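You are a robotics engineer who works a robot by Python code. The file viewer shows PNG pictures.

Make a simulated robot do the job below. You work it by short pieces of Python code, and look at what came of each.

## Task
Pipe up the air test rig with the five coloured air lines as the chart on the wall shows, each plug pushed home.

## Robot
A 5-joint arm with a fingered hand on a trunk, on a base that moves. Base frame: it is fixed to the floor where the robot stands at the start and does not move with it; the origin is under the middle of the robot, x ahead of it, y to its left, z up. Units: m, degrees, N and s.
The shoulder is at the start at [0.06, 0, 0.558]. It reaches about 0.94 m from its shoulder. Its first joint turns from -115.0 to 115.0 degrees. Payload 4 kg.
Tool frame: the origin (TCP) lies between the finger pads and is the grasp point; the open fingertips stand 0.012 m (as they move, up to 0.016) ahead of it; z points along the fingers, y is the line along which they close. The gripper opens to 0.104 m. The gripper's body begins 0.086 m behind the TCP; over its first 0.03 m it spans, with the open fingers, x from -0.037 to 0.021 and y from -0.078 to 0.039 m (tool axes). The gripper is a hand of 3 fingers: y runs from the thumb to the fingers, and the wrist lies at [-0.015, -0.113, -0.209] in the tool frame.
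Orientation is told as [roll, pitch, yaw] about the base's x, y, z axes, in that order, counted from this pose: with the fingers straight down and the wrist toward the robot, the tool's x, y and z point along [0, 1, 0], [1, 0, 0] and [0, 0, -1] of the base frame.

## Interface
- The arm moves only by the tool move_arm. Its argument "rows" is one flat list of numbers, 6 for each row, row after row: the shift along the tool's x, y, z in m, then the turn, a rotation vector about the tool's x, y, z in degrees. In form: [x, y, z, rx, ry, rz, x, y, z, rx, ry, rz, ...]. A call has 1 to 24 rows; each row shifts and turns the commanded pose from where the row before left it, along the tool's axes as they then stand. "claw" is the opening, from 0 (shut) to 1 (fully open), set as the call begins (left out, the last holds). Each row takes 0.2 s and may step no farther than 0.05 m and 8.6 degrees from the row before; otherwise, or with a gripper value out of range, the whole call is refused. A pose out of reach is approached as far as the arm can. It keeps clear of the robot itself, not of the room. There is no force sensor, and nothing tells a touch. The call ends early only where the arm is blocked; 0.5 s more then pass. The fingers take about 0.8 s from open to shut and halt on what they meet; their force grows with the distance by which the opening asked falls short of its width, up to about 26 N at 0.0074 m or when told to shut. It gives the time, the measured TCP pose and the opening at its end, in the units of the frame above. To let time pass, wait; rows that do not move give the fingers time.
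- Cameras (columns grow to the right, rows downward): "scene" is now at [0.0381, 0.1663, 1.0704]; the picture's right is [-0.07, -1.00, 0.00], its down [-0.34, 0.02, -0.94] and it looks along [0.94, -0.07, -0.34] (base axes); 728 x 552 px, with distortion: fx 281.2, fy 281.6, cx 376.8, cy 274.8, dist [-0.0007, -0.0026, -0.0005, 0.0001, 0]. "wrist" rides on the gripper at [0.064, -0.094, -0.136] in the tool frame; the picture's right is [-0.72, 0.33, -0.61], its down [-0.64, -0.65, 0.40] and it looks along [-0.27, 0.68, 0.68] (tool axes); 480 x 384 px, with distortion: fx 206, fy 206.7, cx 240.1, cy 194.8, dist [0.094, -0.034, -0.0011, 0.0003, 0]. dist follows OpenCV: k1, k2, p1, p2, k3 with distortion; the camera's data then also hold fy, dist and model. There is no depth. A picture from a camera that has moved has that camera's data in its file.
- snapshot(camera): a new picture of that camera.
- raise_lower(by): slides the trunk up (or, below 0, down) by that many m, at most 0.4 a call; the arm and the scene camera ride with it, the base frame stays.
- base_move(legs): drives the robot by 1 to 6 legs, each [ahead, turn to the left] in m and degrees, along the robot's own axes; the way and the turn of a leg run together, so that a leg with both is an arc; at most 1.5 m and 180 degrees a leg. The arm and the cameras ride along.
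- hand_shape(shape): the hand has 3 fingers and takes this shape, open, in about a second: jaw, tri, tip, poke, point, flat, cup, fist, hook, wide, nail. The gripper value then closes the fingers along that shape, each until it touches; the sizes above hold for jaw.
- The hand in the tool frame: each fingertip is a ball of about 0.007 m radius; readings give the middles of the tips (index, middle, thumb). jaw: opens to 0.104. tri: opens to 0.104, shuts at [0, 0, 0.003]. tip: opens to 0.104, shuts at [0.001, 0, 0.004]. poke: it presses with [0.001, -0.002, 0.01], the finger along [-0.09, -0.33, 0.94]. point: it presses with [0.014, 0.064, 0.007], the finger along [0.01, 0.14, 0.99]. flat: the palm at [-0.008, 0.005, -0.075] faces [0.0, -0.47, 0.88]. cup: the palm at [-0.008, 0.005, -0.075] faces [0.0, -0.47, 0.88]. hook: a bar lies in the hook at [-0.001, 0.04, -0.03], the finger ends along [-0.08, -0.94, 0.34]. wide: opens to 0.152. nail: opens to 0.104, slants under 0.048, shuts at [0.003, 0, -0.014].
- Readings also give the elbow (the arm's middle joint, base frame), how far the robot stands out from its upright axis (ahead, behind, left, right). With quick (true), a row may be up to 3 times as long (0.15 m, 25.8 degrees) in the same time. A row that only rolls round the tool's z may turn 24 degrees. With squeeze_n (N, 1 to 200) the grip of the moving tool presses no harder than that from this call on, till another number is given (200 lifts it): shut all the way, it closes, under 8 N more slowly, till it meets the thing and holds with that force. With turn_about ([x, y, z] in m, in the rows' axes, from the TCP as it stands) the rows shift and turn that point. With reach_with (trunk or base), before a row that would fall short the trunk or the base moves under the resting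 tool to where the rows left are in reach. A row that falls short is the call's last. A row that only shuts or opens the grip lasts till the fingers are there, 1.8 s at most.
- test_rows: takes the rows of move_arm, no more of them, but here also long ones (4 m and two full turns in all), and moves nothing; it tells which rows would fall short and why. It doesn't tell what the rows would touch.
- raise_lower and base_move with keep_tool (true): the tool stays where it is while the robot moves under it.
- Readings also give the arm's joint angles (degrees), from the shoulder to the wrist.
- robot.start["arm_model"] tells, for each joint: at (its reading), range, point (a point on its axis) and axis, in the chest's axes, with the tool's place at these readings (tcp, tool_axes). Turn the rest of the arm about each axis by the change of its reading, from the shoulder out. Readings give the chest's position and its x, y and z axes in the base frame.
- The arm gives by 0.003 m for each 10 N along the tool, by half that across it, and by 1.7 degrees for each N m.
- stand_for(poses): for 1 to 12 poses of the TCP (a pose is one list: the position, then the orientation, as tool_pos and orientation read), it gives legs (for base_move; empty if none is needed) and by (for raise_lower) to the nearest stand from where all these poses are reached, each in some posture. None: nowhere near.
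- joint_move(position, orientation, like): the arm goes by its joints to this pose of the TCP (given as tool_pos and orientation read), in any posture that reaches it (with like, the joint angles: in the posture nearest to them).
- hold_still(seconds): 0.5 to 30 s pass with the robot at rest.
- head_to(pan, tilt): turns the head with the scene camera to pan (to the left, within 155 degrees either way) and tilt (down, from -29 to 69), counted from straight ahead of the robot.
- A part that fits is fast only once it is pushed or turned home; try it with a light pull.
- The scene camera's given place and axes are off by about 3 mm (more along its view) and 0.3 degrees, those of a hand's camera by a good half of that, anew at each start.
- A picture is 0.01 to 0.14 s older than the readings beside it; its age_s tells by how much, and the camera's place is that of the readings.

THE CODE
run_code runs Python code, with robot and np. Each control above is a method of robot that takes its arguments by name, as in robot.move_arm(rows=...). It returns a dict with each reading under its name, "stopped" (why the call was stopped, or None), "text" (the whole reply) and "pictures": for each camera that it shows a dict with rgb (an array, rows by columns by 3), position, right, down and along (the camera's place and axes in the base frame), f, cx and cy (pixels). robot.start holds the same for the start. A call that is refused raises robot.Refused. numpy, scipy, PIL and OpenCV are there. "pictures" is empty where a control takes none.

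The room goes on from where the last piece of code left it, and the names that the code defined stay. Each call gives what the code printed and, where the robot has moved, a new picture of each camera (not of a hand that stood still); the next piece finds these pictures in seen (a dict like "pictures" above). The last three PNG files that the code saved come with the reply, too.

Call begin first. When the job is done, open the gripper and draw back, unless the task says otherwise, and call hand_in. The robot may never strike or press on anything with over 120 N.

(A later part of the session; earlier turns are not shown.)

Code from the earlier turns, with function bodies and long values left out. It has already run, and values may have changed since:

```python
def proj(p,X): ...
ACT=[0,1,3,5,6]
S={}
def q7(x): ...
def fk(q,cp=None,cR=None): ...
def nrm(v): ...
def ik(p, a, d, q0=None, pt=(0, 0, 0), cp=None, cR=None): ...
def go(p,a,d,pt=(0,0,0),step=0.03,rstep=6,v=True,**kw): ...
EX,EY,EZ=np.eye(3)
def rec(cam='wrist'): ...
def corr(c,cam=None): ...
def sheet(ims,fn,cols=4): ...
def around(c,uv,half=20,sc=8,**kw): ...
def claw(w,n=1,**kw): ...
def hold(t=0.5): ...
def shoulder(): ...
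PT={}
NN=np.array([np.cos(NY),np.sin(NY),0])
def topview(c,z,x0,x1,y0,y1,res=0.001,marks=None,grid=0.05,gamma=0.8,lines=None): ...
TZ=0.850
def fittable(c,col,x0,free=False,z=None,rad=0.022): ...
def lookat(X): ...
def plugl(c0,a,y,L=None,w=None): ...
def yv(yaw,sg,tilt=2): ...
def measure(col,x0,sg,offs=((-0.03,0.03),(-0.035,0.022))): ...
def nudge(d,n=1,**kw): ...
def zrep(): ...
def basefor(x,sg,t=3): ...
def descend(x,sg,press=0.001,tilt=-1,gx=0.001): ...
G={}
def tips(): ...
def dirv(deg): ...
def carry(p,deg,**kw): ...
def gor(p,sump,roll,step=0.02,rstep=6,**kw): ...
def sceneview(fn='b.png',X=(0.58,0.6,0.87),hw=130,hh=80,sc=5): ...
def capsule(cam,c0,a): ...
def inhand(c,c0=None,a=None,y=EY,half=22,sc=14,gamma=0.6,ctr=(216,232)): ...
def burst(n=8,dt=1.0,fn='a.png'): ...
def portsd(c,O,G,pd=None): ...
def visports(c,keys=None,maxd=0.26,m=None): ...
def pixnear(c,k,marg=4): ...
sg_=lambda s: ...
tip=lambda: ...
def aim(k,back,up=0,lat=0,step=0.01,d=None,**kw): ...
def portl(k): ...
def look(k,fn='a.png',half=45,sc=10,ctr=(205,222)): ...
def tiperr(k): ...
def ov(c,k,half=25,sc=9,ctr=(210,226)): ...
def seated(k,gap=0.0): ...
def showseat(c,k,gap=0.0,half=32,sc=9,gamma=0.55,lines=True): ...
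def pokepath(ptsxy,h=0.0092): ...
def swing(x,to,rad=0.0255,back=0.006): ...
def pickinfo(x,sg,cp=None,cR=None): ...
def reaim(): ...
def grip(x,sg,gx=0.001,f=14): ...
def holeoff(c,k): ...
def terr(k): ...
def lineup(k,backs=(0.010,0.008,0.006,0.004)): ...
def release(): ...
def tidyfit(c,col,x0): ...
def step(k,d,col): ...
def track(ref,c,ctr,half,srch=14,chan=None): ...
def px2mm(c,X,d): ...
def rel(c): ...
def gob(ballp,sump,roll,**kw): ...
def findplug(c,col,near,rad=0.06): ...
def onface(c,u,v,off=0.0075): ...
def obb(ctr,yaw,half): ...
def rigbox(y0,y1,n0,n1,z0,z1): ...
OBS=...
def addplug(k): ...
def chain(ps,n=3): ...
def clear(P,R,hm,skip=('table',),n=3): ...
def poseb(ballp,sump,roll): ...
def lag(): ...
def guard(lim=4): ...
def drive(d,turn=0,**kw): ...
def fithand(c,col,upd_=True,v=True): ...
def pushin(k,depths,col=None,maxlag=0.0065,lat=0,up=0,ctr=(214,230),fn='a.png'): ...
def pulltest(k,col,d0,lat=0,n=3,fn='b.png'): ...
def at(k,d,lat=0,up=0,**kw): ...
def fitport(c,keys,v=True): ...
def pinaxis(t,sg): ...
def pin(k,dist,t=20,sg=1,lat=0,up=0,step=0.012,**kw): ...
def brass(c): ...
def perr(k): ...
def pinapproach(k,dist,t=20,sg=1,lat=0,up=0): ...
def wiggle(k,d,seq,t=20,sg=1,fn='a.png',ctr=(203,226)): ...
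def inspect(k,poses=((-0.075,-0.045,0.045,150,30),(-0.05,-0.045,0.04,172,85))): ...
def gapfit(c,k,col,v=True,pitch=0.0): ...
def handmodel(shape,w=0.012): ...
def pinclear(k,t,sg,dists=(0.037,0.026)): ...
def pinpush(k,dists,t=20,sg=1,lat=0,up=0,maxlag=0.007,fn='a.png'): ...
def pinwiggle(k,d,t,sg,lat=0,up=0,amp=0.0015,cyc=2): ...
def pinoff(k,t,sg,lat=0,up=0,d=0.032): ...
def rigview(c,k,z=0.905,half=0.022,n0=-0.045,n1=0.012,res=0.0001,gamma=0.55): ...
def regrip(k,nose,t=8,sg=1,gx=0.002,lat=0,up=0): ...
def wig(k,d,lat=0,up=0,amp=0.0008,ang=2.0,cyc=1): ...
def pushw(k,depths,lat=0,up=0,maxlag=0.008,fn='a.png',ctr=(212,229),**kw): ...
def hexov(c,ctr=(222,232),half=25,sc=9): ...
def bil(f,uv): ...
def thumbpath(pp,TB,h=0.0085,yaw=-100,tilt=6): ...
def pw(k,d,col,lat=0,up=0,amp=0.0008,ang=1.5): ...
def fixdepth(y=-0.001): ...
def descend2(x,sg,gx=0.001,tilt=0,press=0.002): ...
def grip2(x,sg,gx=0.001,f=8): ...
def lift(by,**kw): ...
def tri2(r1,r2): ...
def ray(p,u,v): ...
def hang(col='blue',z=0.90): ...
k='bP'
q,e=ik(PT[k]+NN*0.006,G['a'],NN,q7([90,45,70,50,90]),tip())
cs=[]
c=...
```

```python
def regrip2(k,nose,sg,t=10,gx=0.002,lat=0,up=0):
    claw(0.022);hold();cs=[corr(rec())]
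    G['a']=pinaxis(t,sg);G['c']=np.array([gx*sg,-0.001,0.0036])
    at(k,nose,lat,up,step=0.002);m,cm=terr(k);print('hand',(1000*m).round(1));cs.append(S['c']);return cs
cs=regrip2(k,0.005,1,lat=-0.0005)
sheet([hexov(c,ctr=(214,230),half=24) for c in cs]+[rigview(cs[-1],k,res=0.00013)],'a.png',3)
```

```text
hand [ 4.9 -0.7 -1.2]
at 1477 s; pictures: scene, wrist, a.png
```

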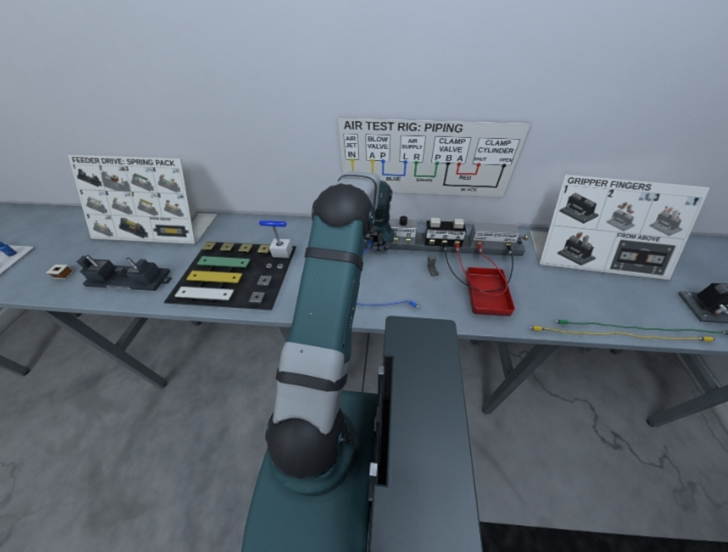

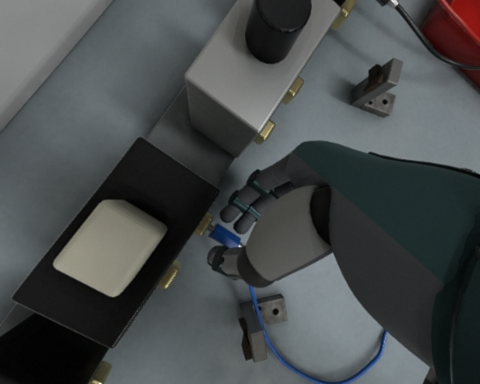

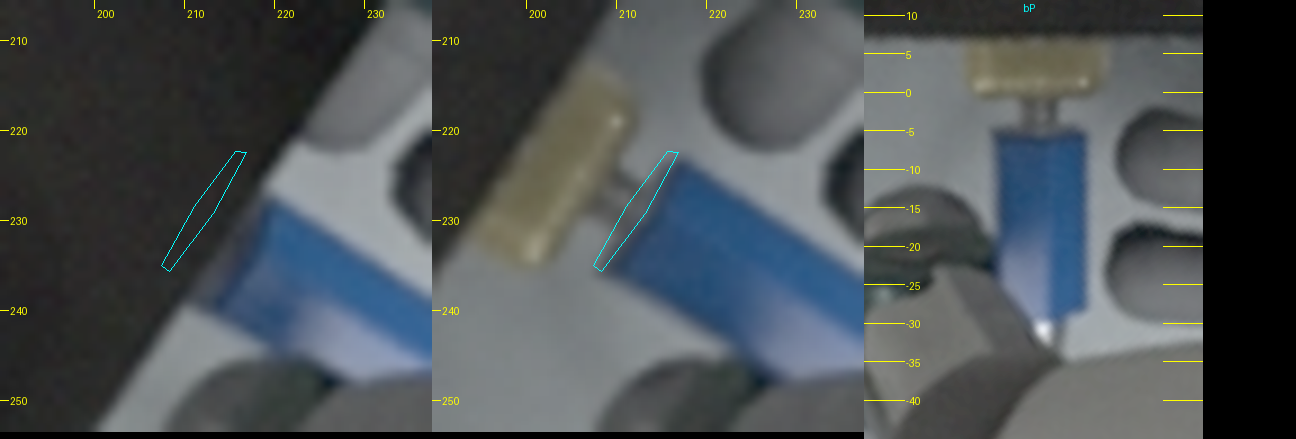

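```python
def home(k,col,d0,lat=0,up=0,dmax=0.019,ctr=(212,229),stop=0.0052,first=True):
    if first:
        claw(0,squeeze_n=6);hold();claw(0,squeeze_n=24);hold();tips()
    cs=[];d=d0
    while d<=dmax+1e-6:
        c,m,x_=pw(k,d,col,lat=lat,up=up,ang=2);cs.append(c)
        if d-m[0]>stop or S['r']['opening']<0.003: break
        d+=0.002 if d<0.0125 else 0.0015
    sheet([around(c,ctr,20,6,gamma=0.55) for c in cs[-8:]],'a.png',8);return d
at(k,0.0043,-0.0007,0.0003)
dl=home(k,'blue',0.007,lat=-0.0007,up=0.0003)
```

```text
open 0.0074 [[9.8, 9.3, 4.5], [-9.6, 11.2, 4.3], [0.7, -12.5, 2.5]]
want 7.0 got [ 6.2 -0.9  0.7] lag 0.8 slip -2.8 lat 0.5 turn -2.4 => nose 3.3 open 0.0079 [[6.7, 9.8, 3.4], [-10.5, 9.9, 4.0], [-0.5, -11.5, 3.3]]
want 9.0 got [ 7.2 -1.  -0.5] lag 1.8 slip -3.2 lat 0.6 turn -3.8 => nose 4.0 open 0.0069 [[8.8, 9.4, 4.2], [-9.2, 11.6, 4.0], [-1.8, -12.0, 2.9]]
want 11.0 got [ 8.3 -0.4 -0.1] lag 2.7 slip -3.4 lat 0.5 turn -2.3 => nose 4.9 open 0.0068 [[6.6, 9.9, 4.0], [-8.1, 10.2, 4.3], [-1.1, -12.1, 2.5]]
want 13.0 got [10.7  0.4  1.7] lag 2.3 slip -3.2 lat 0.7 turn -2.5 => nose 7.5 open 0.0066 [[7.9, 9.6, 2.6], [-8.1, 10.2, 4.3], [-0.2, -11.4, 2.8]]
want 14.5 got [10.6 -1.1  0.4] lag 3.9 slip -3.9 lat 0.2 turn -2.7 => nose 6.7 open 0.0065 [[7.1, 8.6, 4.5], [-8.1, 10.2, 4.3], [-1.2, -13.3, 2.2]]
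want 16.0 got [11.3 -0.6  0.2] lag 4.7 slip -3.8 lat -0.1 turn -3.0 => nose 7.5 open 0.0065 [[9.0, 8.9, 3.1], [-10.6, 9.9, 3.8], [-1.0, -12.8, 2.9]]
want 17.5 got [12.2 -1.1 -0.3] lag 5.3 slip -4.9 lat -0.3 turn -3.1 => nose 7.3 open 0.0076 [[6.9, 8.5, 2.9], [-9.0, 10.1, 3.6], [-1.8, -13.5, 4.0]]
at 1506 s; pictures: scene, wrist, a.png
```

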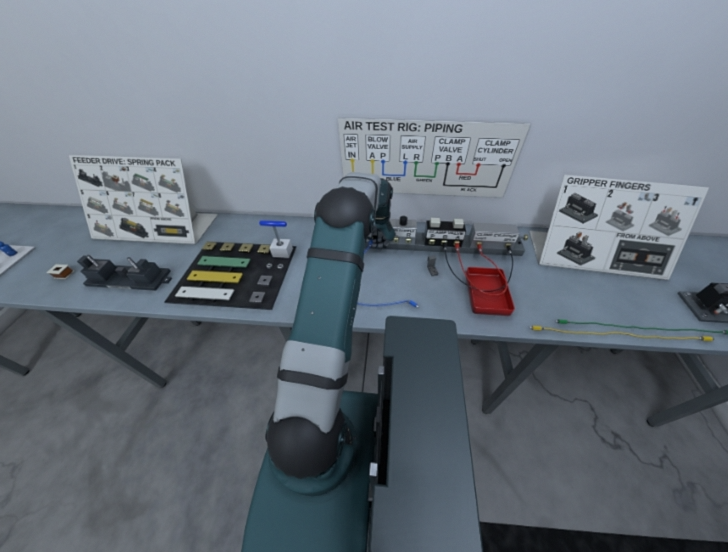

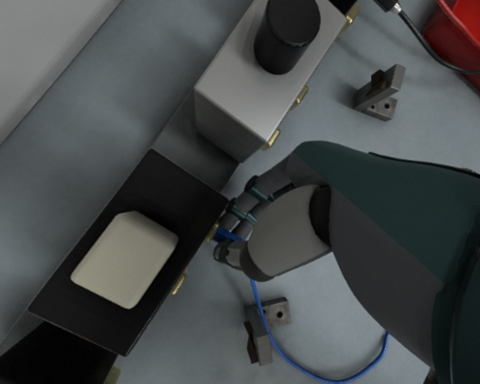

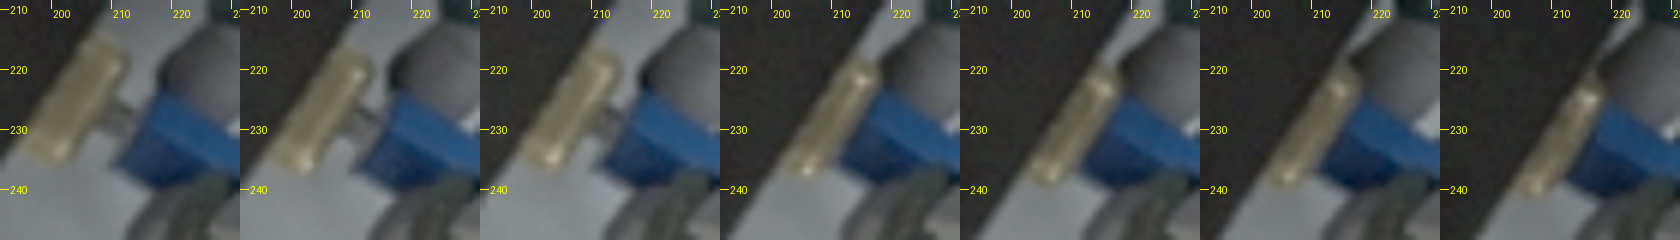

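```python
at(k,0.013,-0.0007,0);hold();release();addplug(k)
V=inspect(k,((-0.05,-0.035,0.05,172,85),))
gor([0.58,0.68,1.02],165,60);gor([0.50,0.68,0.99],146,0);drive(-0.12);claw(0.028)
go([0.475,0.535,TZ+0.06],EY,yv(np.radians(-100),-1,0)[1],(0,0,0.005));hold();c=corr(rec())
X=findplug(c,'blue',(0.475,0.57),0.05);x=fittable(c,'blue',[X[0],X[1],np.radians(-125)]);print(x,np.degrees(x[2]))
sheet([rigview(V[0],k),topview(c,TZ+0.006,0.40,0.62,0.48,0.72,0.0004,marks=[x[:2]])],'a.png',2)
```

```text
go err mm [-1.8271  0.8985  0.6011] deg 0.22 q [104.1  14.7 136.4  -8.1  -1.9] open 0.0288
[ 0.4743  0.5654 -2.1445] -122.86939499966611
at 1522 s; pictures: scene, wrist, a.png
```

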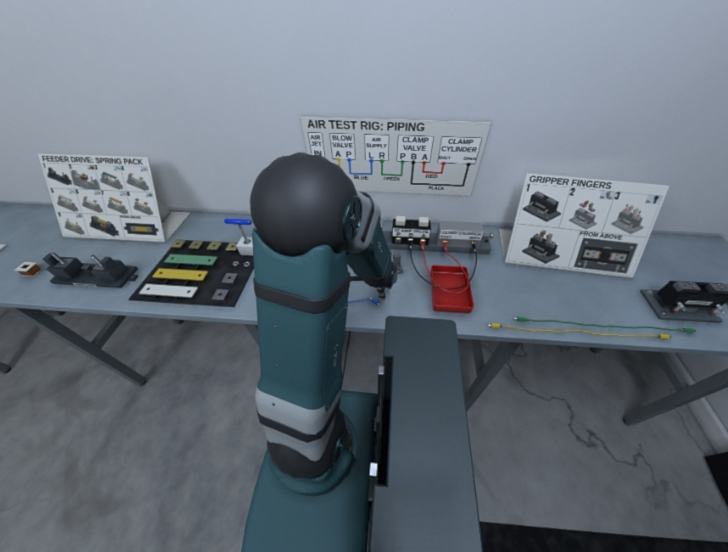

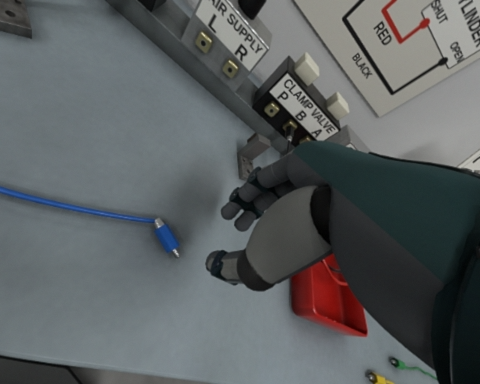

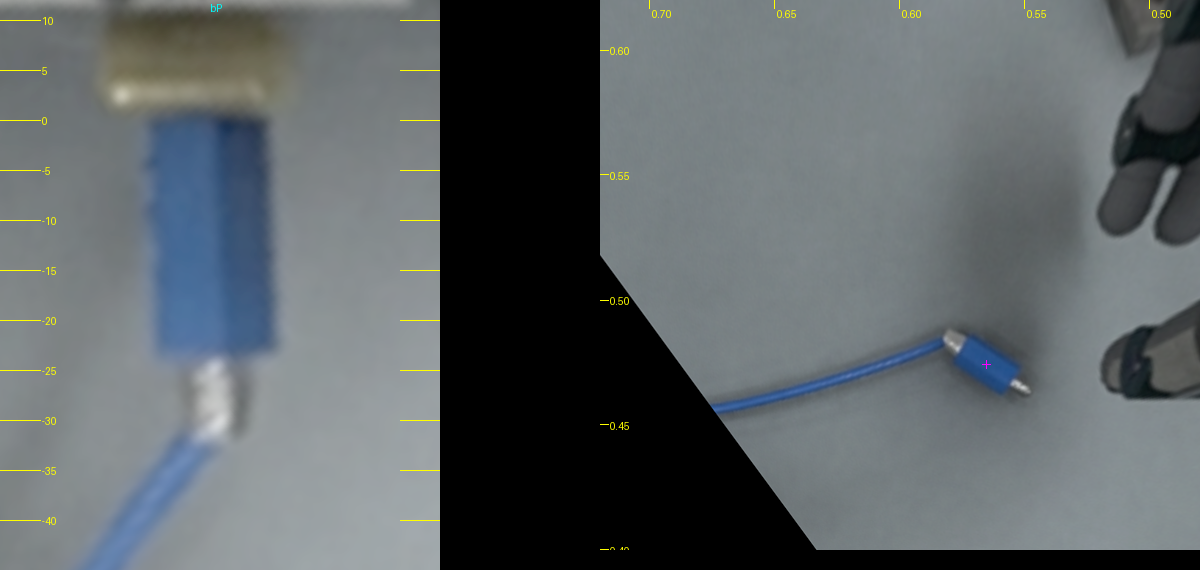

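```python
claw(0.045);hold();TB=np.array([0,-0.0305,0.003]);print(S['r']['fingertips'][2])
pp=swing(x,-82,rad=0.037,back=0.020);print(np.array(pp)[[0,-1]])
thumbpath(pp,TB,h=0.0105,yaw=-95,tilt=6);claw(0.028)
go([0.49,0.535,TZ+0.04],EY,yv(np.radians(-92),-1,0)[1],(0,0,0.005));hold();c=corr(rec())
X=findplug(c,'blue',(0.485,0.565),0.05);x=fittable(c,'blue',[X[0],X[1],np.radians(-90)]);print(x,np.degrees(x[2]),basefor(x,-1,1.0))
topview(c,TZ+0.006,0.40,0.62,0.48,0.72,0.0004,marks=[x[:2]],lines=[pp]).save('a.png')
```

```text
[0.0009, -0.0303, 0.0025]
[[0.4536 0.5628]
 [0.4808 0.5454]]
go err mm [0.9153 0.0938 0.037 ] deg 0.22 q [100.6  24.4 138.8 -26.5  -4. ] open 0.0456
go err mm [-1.0211  1.1257  2.5331] deg 0.10 q [102.9  19.2 133.8 -10.8 -10.7] open 0.0279
[ 0.4896  0.56   -1.0182] -58.33968417070945 (np.float64(-0.3176102754569338), (array([ 62.4361,  30.8398,   0.    , 121.9337,   0.    ,  -8.9781,  -2.2788]), 9.891436460685427e-16, np.float64(1.0000064335875158)))
at 1533 s; pictures: scene, wrist, a.png
```

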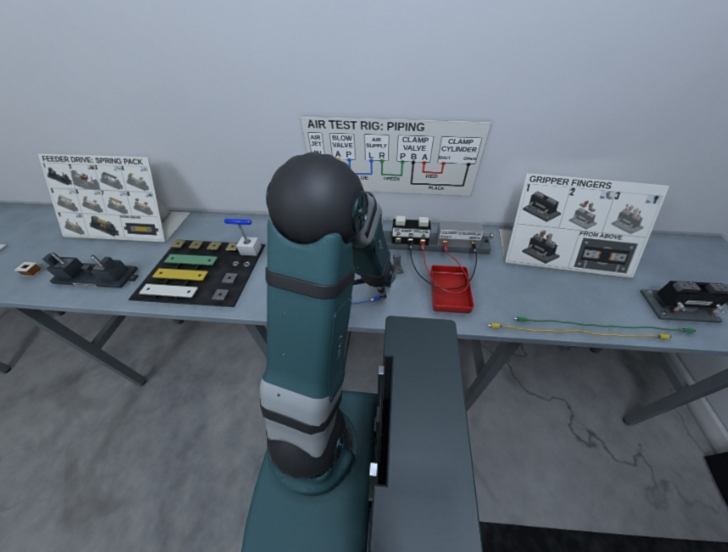

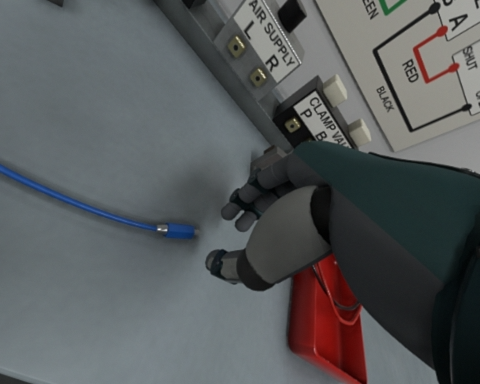

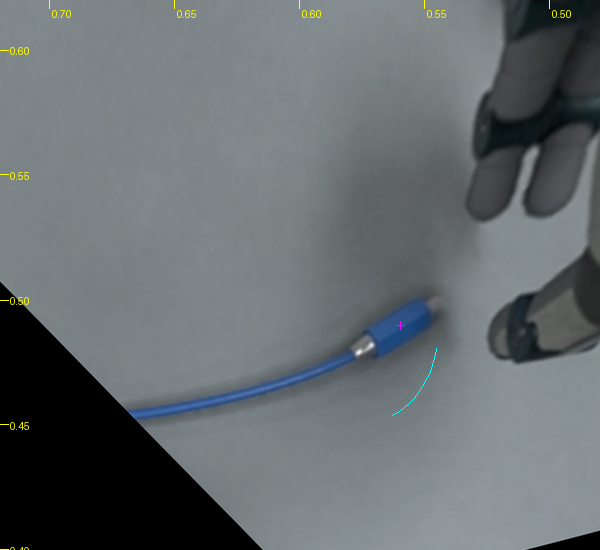

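```python
gor([0.50,0.70,1.0],146,0);drive(-0.318);print(shoulder())
go([x[0],x[1],TZ+0.07],EY,yv(x[2],-1,0)[1],(0,0,0.005))
x=measure('blue',x,-1,offs=((-0.025,0.03),(-0.03,0.022)));print(x,pickinfo(x,-1),basefor(x,-1,1.0)[0])
```

```text
[0.0546 0.2937 1.0992]
go err mm [ 1.205   2.1278 -0.599 ] deg 0.43 q [ 62.4  21.8 122.2  -1.   -2.1] open 0.0279
fit [0.4892 0.5605] -58.7 read err [ 2.2  0.7 -0.6]
fit [0.4892 0.5605] -59.1 read err [-1.4  0.4  0.3]
[ 0.4892  0.5605 -1.0279] (array([ 62.3206,  30.6532,   0.    , 122.1484,   0.    ,  -9.0098,  -1.5009]), 1.650299472591899e-15, np.float64(0.5186231229567623)) 0.0071249879681297
at 1545 s; pictures: scene, wrist, a.png
```

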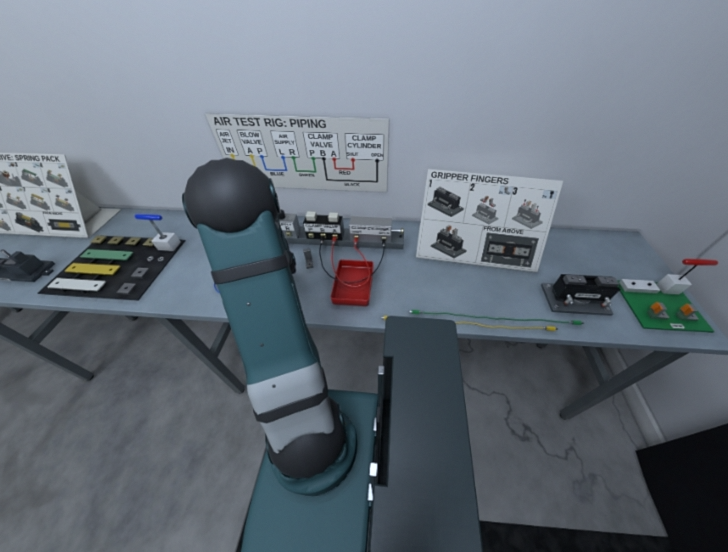

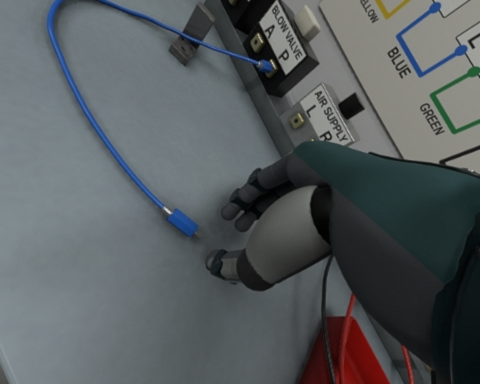

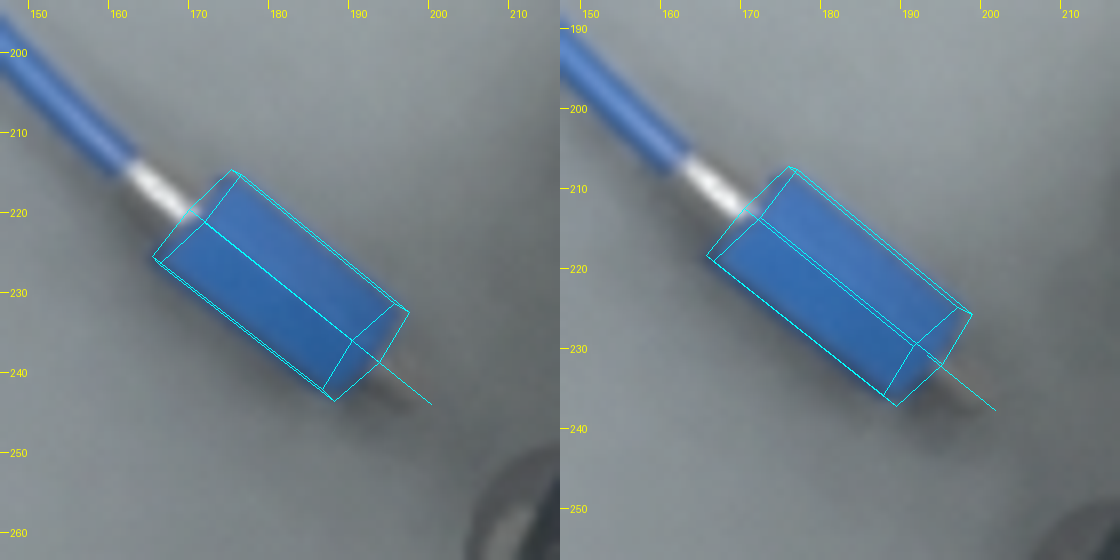

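```python
grip2(x,-1,gx=0.0018);print(G,fithand(S['c'],'blue',False))
```

```text
err [-0.6 -0.6  0. ]
at [ 0.7 -0.2 -1. ] t 0.7
open 0.0159 [[8.5, 12.3, 3.3], [-9.6, 14.5, 3.3], [0.1, -11.7, 1.2]]
in hand: along -2.9 lat -3.2 turn -0.3 [0.0011 0.0017 0.0048] [-0.9999  0.0049  0.009 ]
{'a': array([-0.9999,  0.    ,  0.0122]), 'c': array([-0.0018, -0.001 ,  0.0065]), 'b': array([-0.0005, -0.0011,  0.001 ]), 'x0': np.float64(-0.0006059348510478258), 'pb': array([-0.0001, -0.0009, -0.0005])} [-0.0029 -0.0032 -0.0059]
at 1556 s; pictures: scene, wrist, b.png
```

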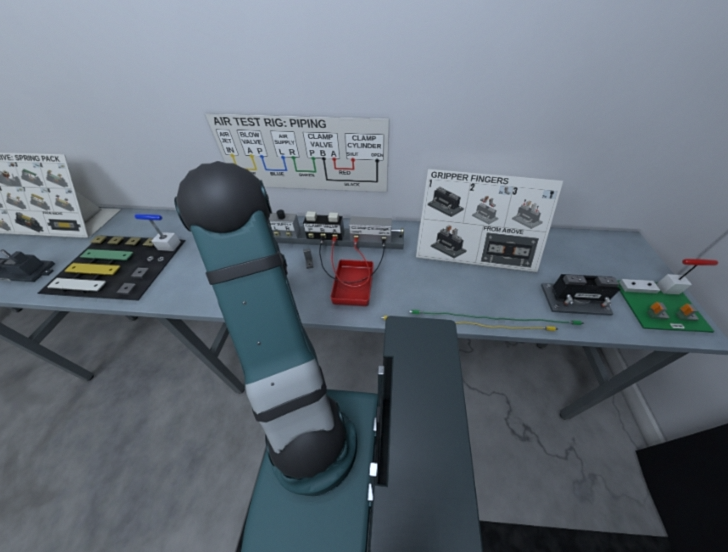

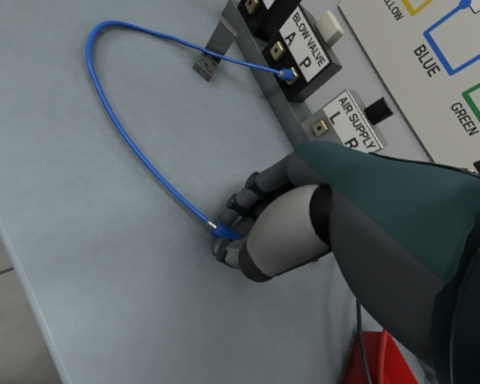

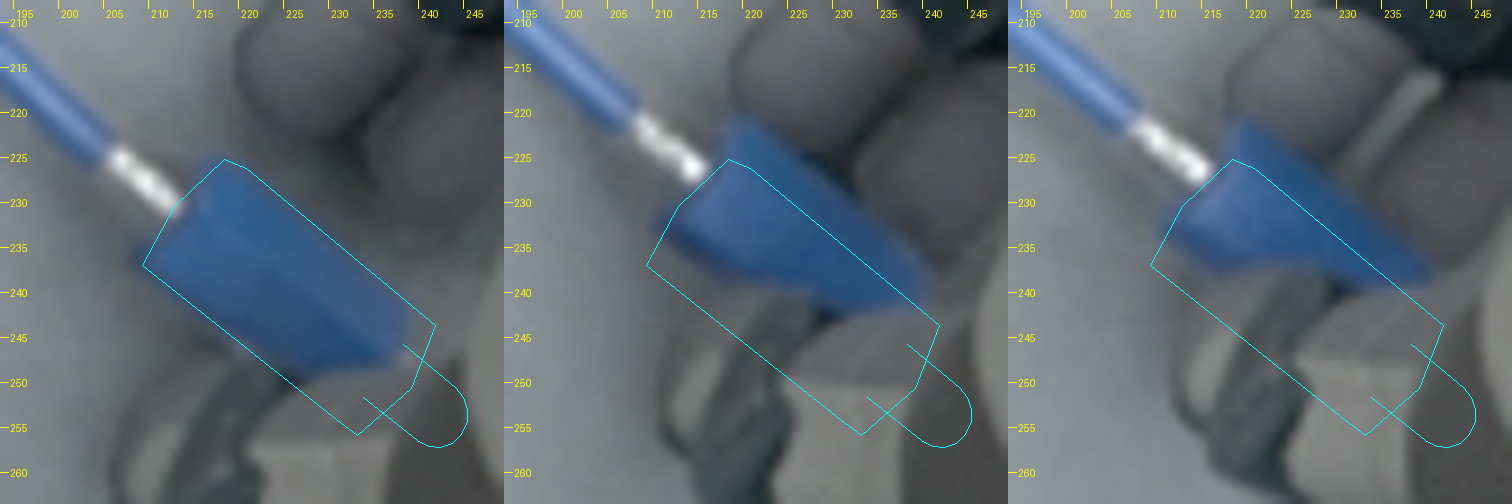

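```python
claw(0,squeeze_n=9);hold();tips();cs=[corr(rec())];nudge([0,0,0.01],2);hold();tips();cs.append(corr(rec()));print(fithand(cs[-1],'blue',False))
sheet([inhand(c,G['c'],G['a'],half=28,sc=9,ctr=(222,236)) for c in cs],'b.png',3)
```

```text
open 0.0146 [[8.6, 12.6, 4.4], [-8.5, 13.4, 2.9], [-0.1, -11.3, 1.7]]
open 0.013 [[8.5, 11.5, 4.3], [-8.9, 12.9, 3.7], [-0.1, -11.3, 1.7]]
in hand: along -2.8 lat -2.3 turn -1.4 [0.001  0.001  0.0052] [-0.9998  0.0206 -0.001 ]
[-0.0028 -0.0023 -0.0245]
at 1558 s; pictures: scene, wrist, b.png
```

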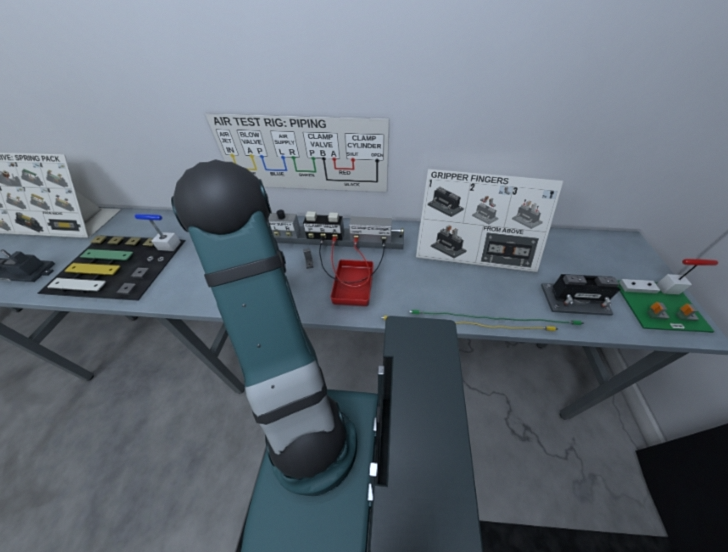

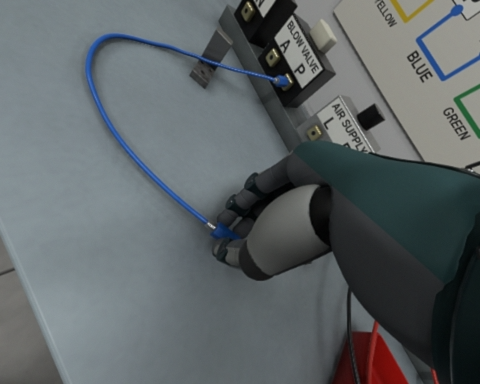

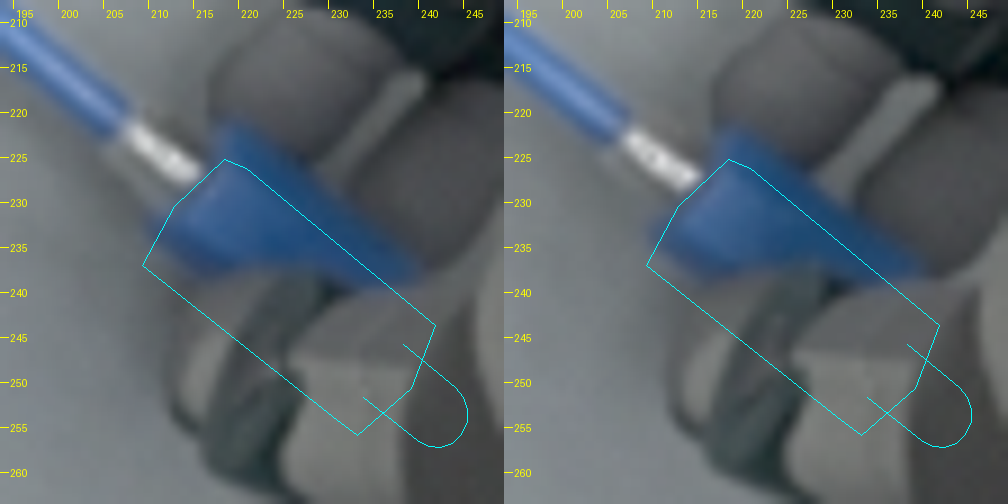

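```python
gor([0.50,0.56,0.93],146,-8);hold();tips();gor([0.55,0.50,0.97],162,-45);hold();tips()
drive(0.12);gor([0.58,0.56,0.975],170,-65);drive(0.10);gor([0.61,0.60,0.975],174,-80);drive(0.115);print(shoulder());tips()
gor([0.64,0.64,0.965],175,-88);hold()
c=corr(rec());print(fithand(c,'blue',False))
sheet([inhand(c,G['c'],G['a'],half=28,sc=9,ctr=(222,236)),hexov(c,half=28)],'a.png',2)
```

```text
open 0.0129 [[8.5, 11.5, 4.3], [-8.9, 12.9, 3.7], [-0.1, -11.3, 1.7]]
open 0.0123 [[8.5, 11.5, 4.3], [-8.9, 12.9, 3.7], [0.6, -11.1, 1.8]]
[0.0408 0.6298 1.0999]
open 0.0126 [[8.5, 11.5, 4.3], [-9.1, 12.6, 3.1], [0.2, -10.8, 2.1]]
in hand: along -3.7 lat -1.9 turn -0.6 [0.0019 0.0006 0.0054] [-0.9999  0.0088  0.0066]
[-0.0037 -0.0019 -0.0104]
at 1576 s; pictures: scene, wrist, a.png
```

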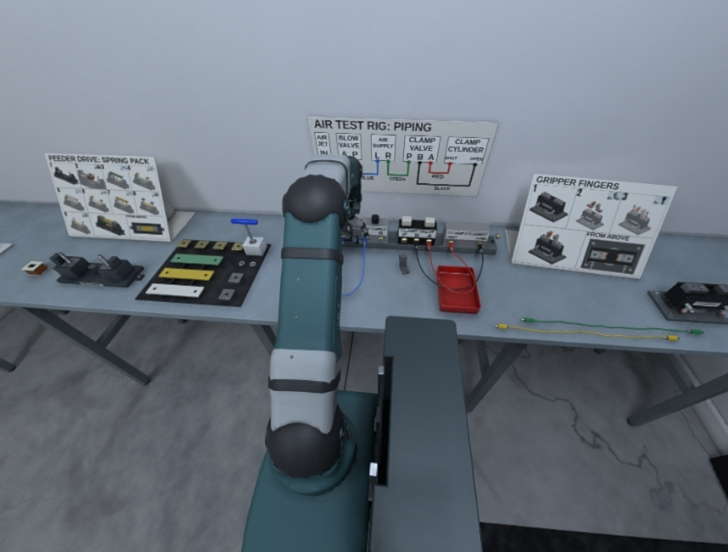

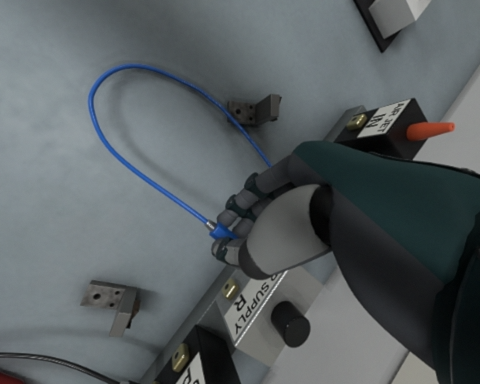

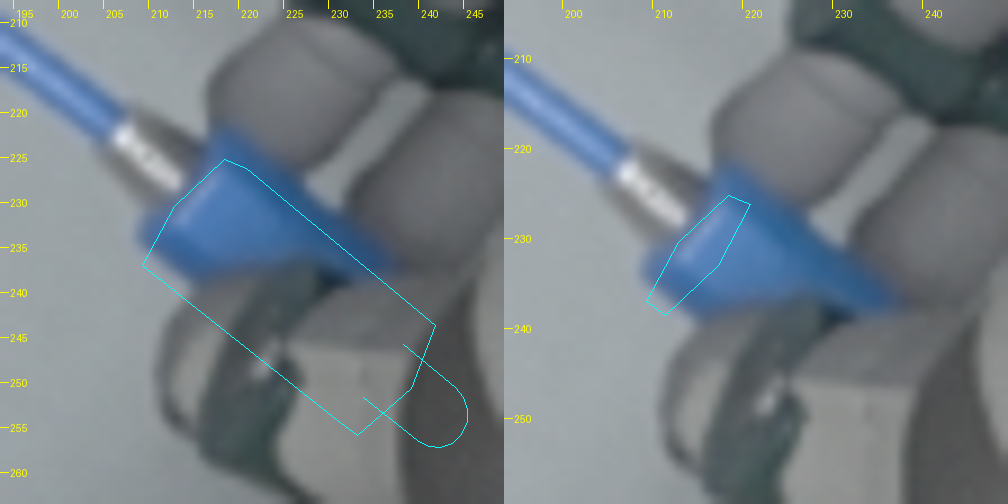

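```python
k='L';G['c']=np.array([0.0007,0.0006,0.0054])
for t in (0.5,2,3.5,5):
    G['a']=nrm(pinaxis(t,-1)+[0,0.02,0])
    for ns in (0.005,0.008):
        q,e=ik(PT[k]+NN*ns,G['a'],NN,q7([90,45,70,50,-90]),tip());P,R,_=fk(q);hm=handmodel('tri',0.012)
        X=P+hm[:,:3]@R.T;ct,Rb,hf=OBS['blocks'];qq=np.abs((X-ct)@Rb)-hf;d=np.linalg.norm(np.maximum(qq,0),axis=1)+np.minimum(qq.max(1),0)-hm[:,3];i=d.argmin()
        print(t,ns,clear(P,R,hm,n=4),hm[i],X[i])
```

```text
0.5 0.005 [('blocks', -3.4), ('portL', 0.7), ('buttons', 1.0), ('portbP', 18.3)] [-0.015  0.029 -0.075  0.012] [0.7026 0.7114 0.9526]
0.5 0.008 [('blocks', -6.4), ('portL', -2.1), ('buttons', -2.0), ('rail', 17.6)] [-0.015  0.029 -0.075  0.012] [0.7056 0.7115 0.9526]
2 0.005 [('blocks', -1.2), ('portL', 0.8), ('buttons', 3.7), ('portbP', 18.4)] [-0.015  0.029 -0.075  0.012] [0.7005 0.7115 0.9529]
2 0.008 [('blocks', -4.2), ('portL', -2.0), ('buttons', 0.7), ('rail', 17.8)] [-0.015  0.029 -0.075  0.012] [0.7035 0.7116 0.9529]
3.5 0.005 [('blocks', 0.9), ('portL', 0.9), ('buttons', 6.4), ('portbP', 18.7)] [-0.015  0.029 -0.075  0.012] [0.6984 0.7116 0.9532]
3.5 0.008 [('blocks', -2.1), ('portL', -1.9), ('buttons', 3.4), ('rail', 18.0)] [-0.015  0.029 -0.075  0.012] [0.7014 0.7118 0.9532]
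5 0.005 [('portL', 1.0), ('blocks', 3.0), ('buttons', 9.1), ('portbP', 19.0)] [-0.015  0.029 -0.075  0.012] [0.6962 0.7117 0.9534]
5 0.008 [('portL', -1.8), ('blocks', 0.0), ('buttons', 6.1), ('rail', 18.2)] [-0.015  0.029 -0.075  0.012] [0.6992 0.7118 0.9534]
at 1576 s; pictures: none, as the robot has not moved
```

```python
tt=G['c']+nrm(pinaxis(0.7,-1)+[0,0.02,0])*0.022;G['a']=nrm(pinaxis(4,-1)+[0,0.02,0]);G['c']=tt-G['a']*0.022;print(tip(),tt)
aim(k,0.03,0.04);aim(k,0.014,0.008)
bs=(0.011,0.009,0.007,0.006,0.005,0.004);b=np.zeros(3);es=[];cs=[]
for bk in bs:
    aim(k,bk+b[0],-b[2],-b[1],step=0.008,v=False);m,cm=terr(k);es.append(m-cm);b=np.mean(es,0);cs.append(S['c'])
print((1000*np.array(es)).round(1).tolist(),b);G['b']=b;tips()
sheet([around(c,proj(c,PT['R']),16,10,gamma=0.6,lines=[proj(c,l) for l in portl('R')]) for c in cs],'a.png',6)
```

```text
[-0.0213  0.001   0.0057] [-0.0213  0.001   0.0057]
go err mm [0.6571 0.7628 0.6438] deg 0.13 q [ 88.2  47.3  67.2  61.1 -89.9] open 0.0117
go err mm [-0.9257  1.5209  0.5438] deg 0.13 q [ 88.3  52.8  62.8  60.1 -89.9] open 0.0115
[[1.6, 0.3, 0.6], [1.3, 0.5, 1.3], [0.9, 0.9, 0.8], [0.1, -0.4, 1.4], [1.1, 0.7, 1.2], [0.3, 0.9, -0.0]] [0.0009 0.0005 0.0009]
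open 0.0114 [[8.5, 11.5, 4.3], [-9.8, 12.1, 3.8], [-0.7, -10.4, 1.6]]
at 1584 s; pictures: scene, wrist, a.png
```

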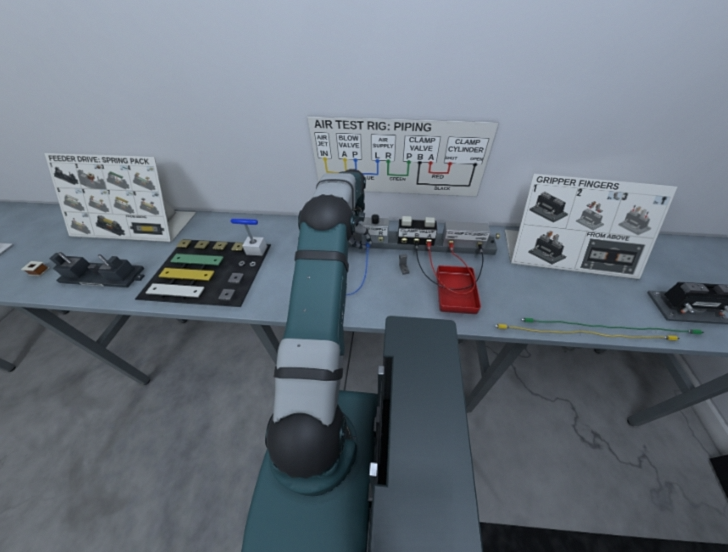

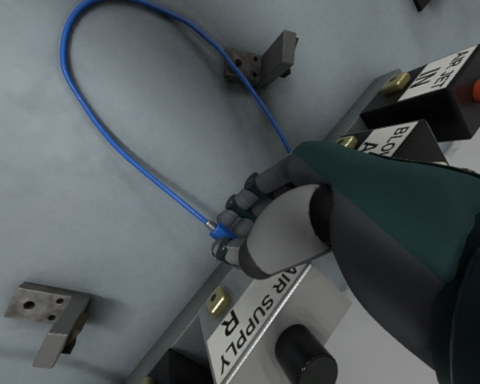

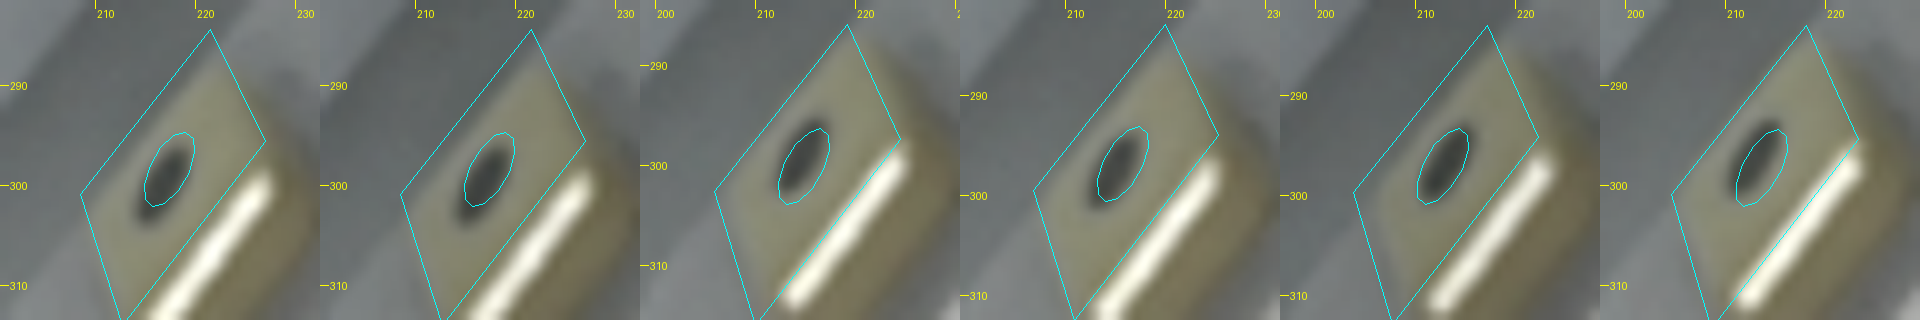

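```python
print(fithand(S['c'],'blue',False))
pushin(k,[-0.001,0.001,0.003,0.005],col='blue',maxlag=0.002,lat=0.0,ctr=(222,232));tips()
```

```text
in hand: along -1.8 lat 0.9 turn -1.1 [ 0.0025 -0.0002  0.0045] [-0.9976  0.0356  0.0592]
[-0.0018  0.0009 -0.0188]
want -1.0 got [ 0.6 -0.  -0.4] lag -1.6 slip -1.8 lat 0.9 turn -1.1 => nose -1.3 open 0.0114
want 1.0 got [ 0.9  0.2 -0.2] lag 0.1 slip -2.1 lat 1.7 turn -3.5 => nose -1.3 open 0.0111
want 3.0 got [ 3.6  0.2 -0.6] lag -0.6 slip -2.5 lat 1.6 turn -3.8 => nose 1.1 open 0.0111
want 5.0 got [ 4.4 -0.7 -1.1] lag 0.6 slip -3.0 lat 1.6 turn -4.1 => nose 1.3 open 0.0108
open 0.0108 [[8.8, 10.2, 3.5], [-9.2, 12.8, 2.7], [1.3, -10.7, 2.8]]
at 1589 s; pictures: scene, wrist, a.png
```

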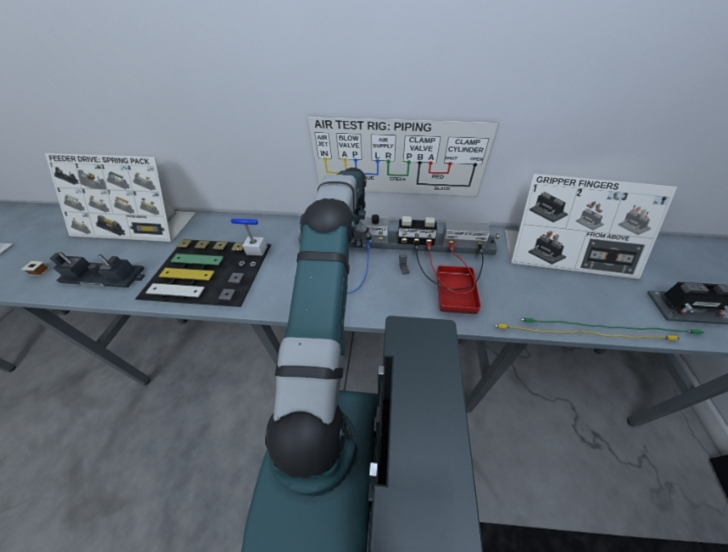

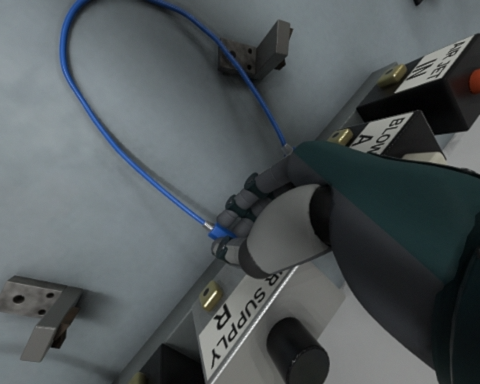

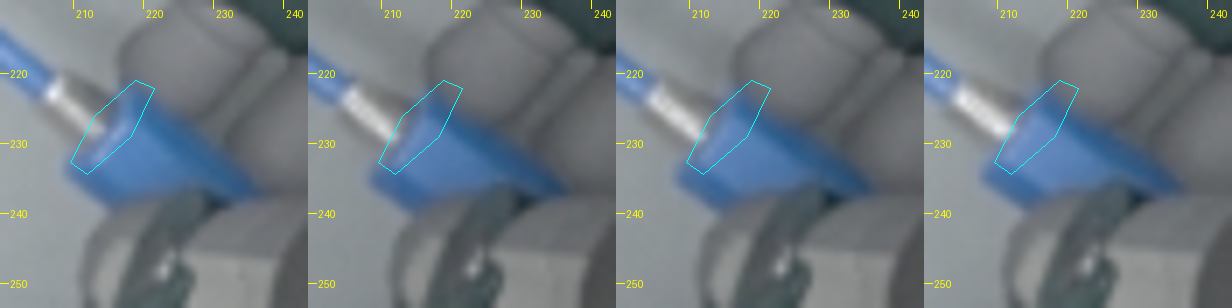

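```python
cs=[]
for d in (0.0055,0.007):
    c,m,x_=pw(k,d,'blue',lat=0.0005,up=0.0004,amp=0.0005,ang=0.8);cs.append(c)
sheet([hexov(c,half=20) for c in cs],'a.png',3)
```

```text
want 5.5 got [4.8 0.2 0.1] lag 0.7 slip -2.8 lat 2.0 turn -3.3 => nose 2.0 open 0.0098 [[7.4, 11.9, 4.7], [-8.4, 13.0, 3.1], [0.3, -11.2, 1.4]]
want 7.0 got [5.1 0.2 0.4] lag 1.9 slip -3.3 lat 2.1 turn -3.5 => nose 1.9 open 0.0094 [[8.9, 10.6, 3.9], [-9.3, 12.7, 3.8], [0.3, -11.2, 1.4]]
at 1595 s; pictures: scene, wrist, a.png
```

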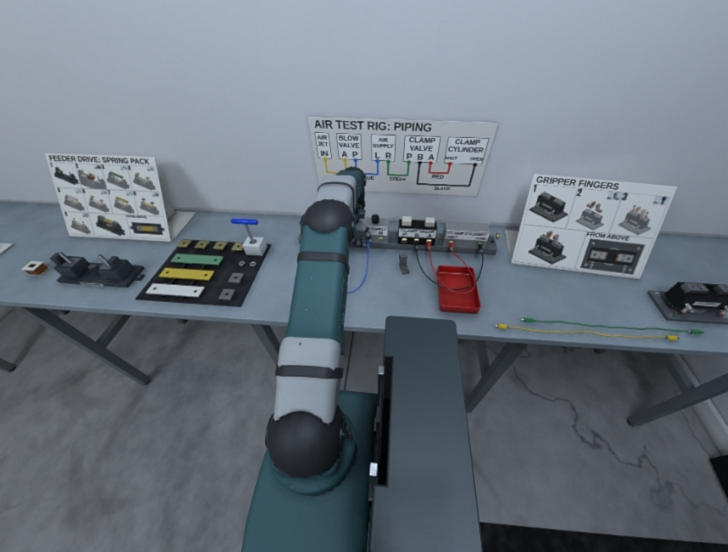

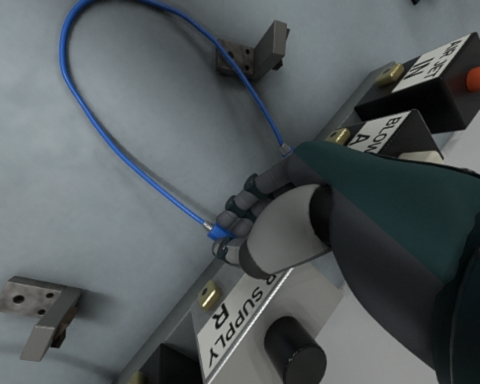

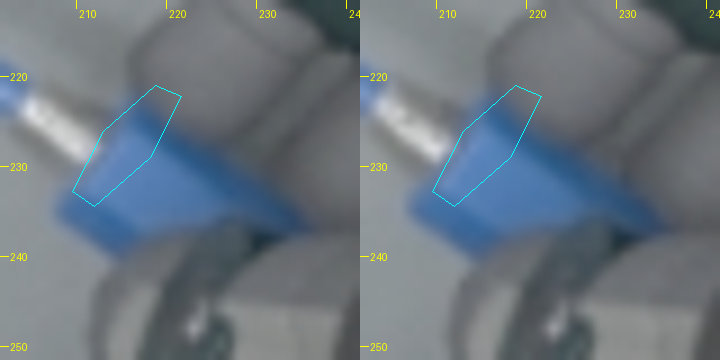

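```python
sheet([rigview(c,k) for c in cs],'a.png',2)
```

```text
at 1595 s; pictures: a.png
```

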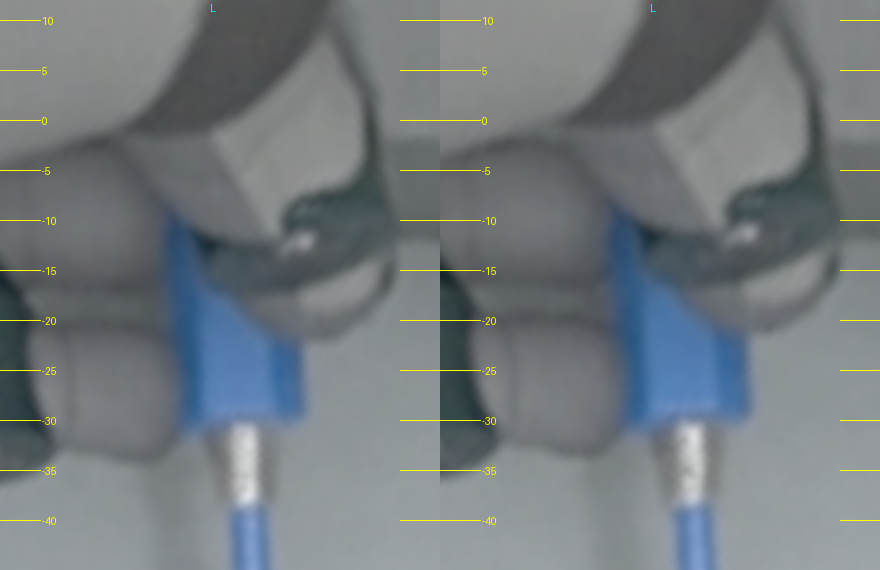

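```python
cs=[]
for d in (0.007,0.008):
    c,m,x_=pw(k,d,'blue',lat=0.0017,up=0.0004,amp=0.0005,ang=1.0);cs.append(c)
sheet([rigview(c,k) for c in cs],'a.png',2)
```

```text
want 7.0 got [5.6 0.8 0.4] lag 1.4 slip -3.3 lat 2.6 turn -2.5 => nose 2.4 open 0.0095 [[8.9, 10.6, 3.9], [-9.4, 11.6, 3.2], [0.3, -11.2, 1.4]]
want 8.0 got [7.  2.2 1.2] lag 1.0 slip -4.0 lat 3.1 turn -1.6 => nose 3.0 open 0.009 [[8.9, 10.6, 3.9], [-7.5, 11.1, 3.6], [0.3, -11.2, 1.4]]
at 1601 s; pictures: scene, wrist, a.png
```

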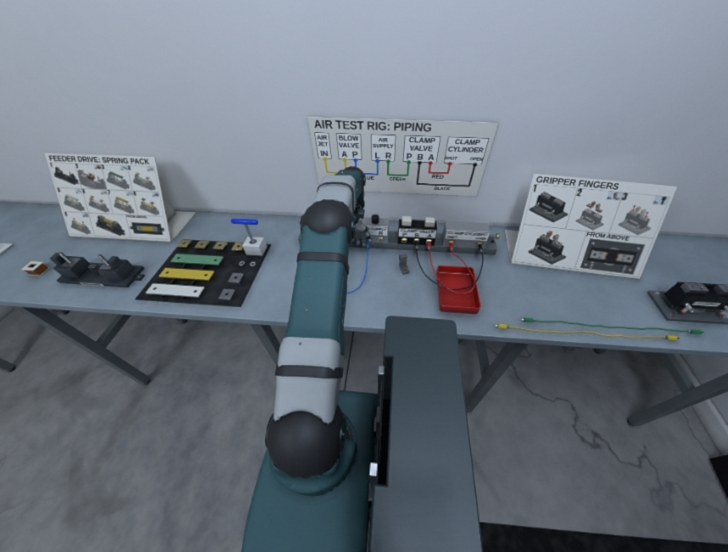

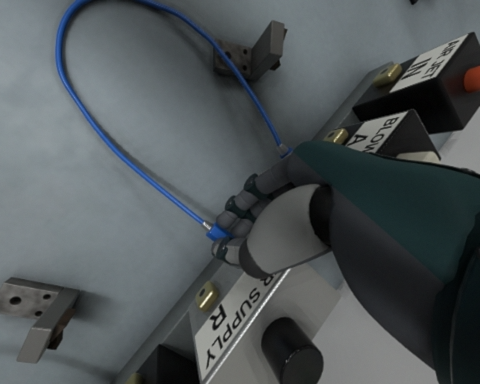

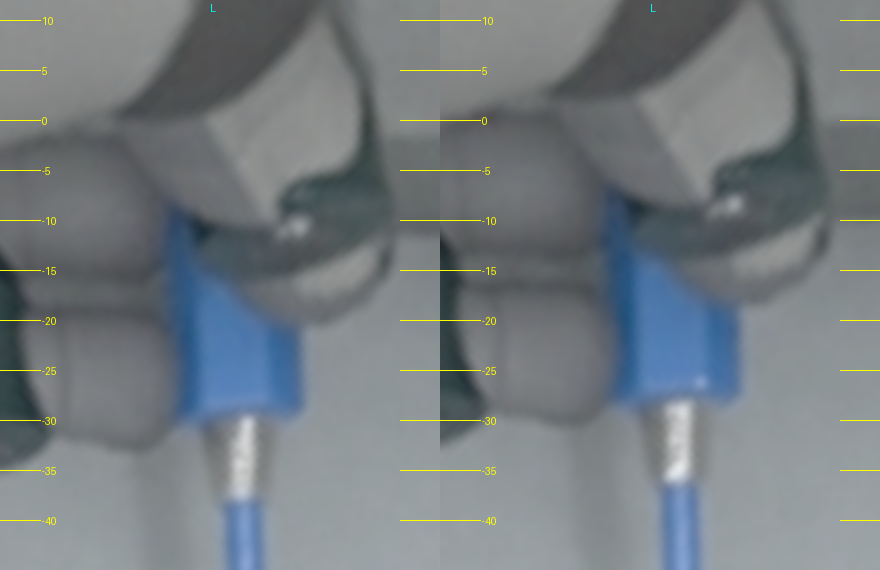

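```python
at(k,0.007,0.0015,0.0004)
cs=regrip2(k,0.005,-1,t=11,gx=0.0028,lat=-0.0005,up=0.0002)
sheet([hexov(c,half=24) for c in cs]+[rigview(cs[-1],k,res=0.00013)],'a.png',3)
```

```text
hand [ 3.8 -0.9  0.7]
at 1605 s; pictures: scene, wrist, a.png
```

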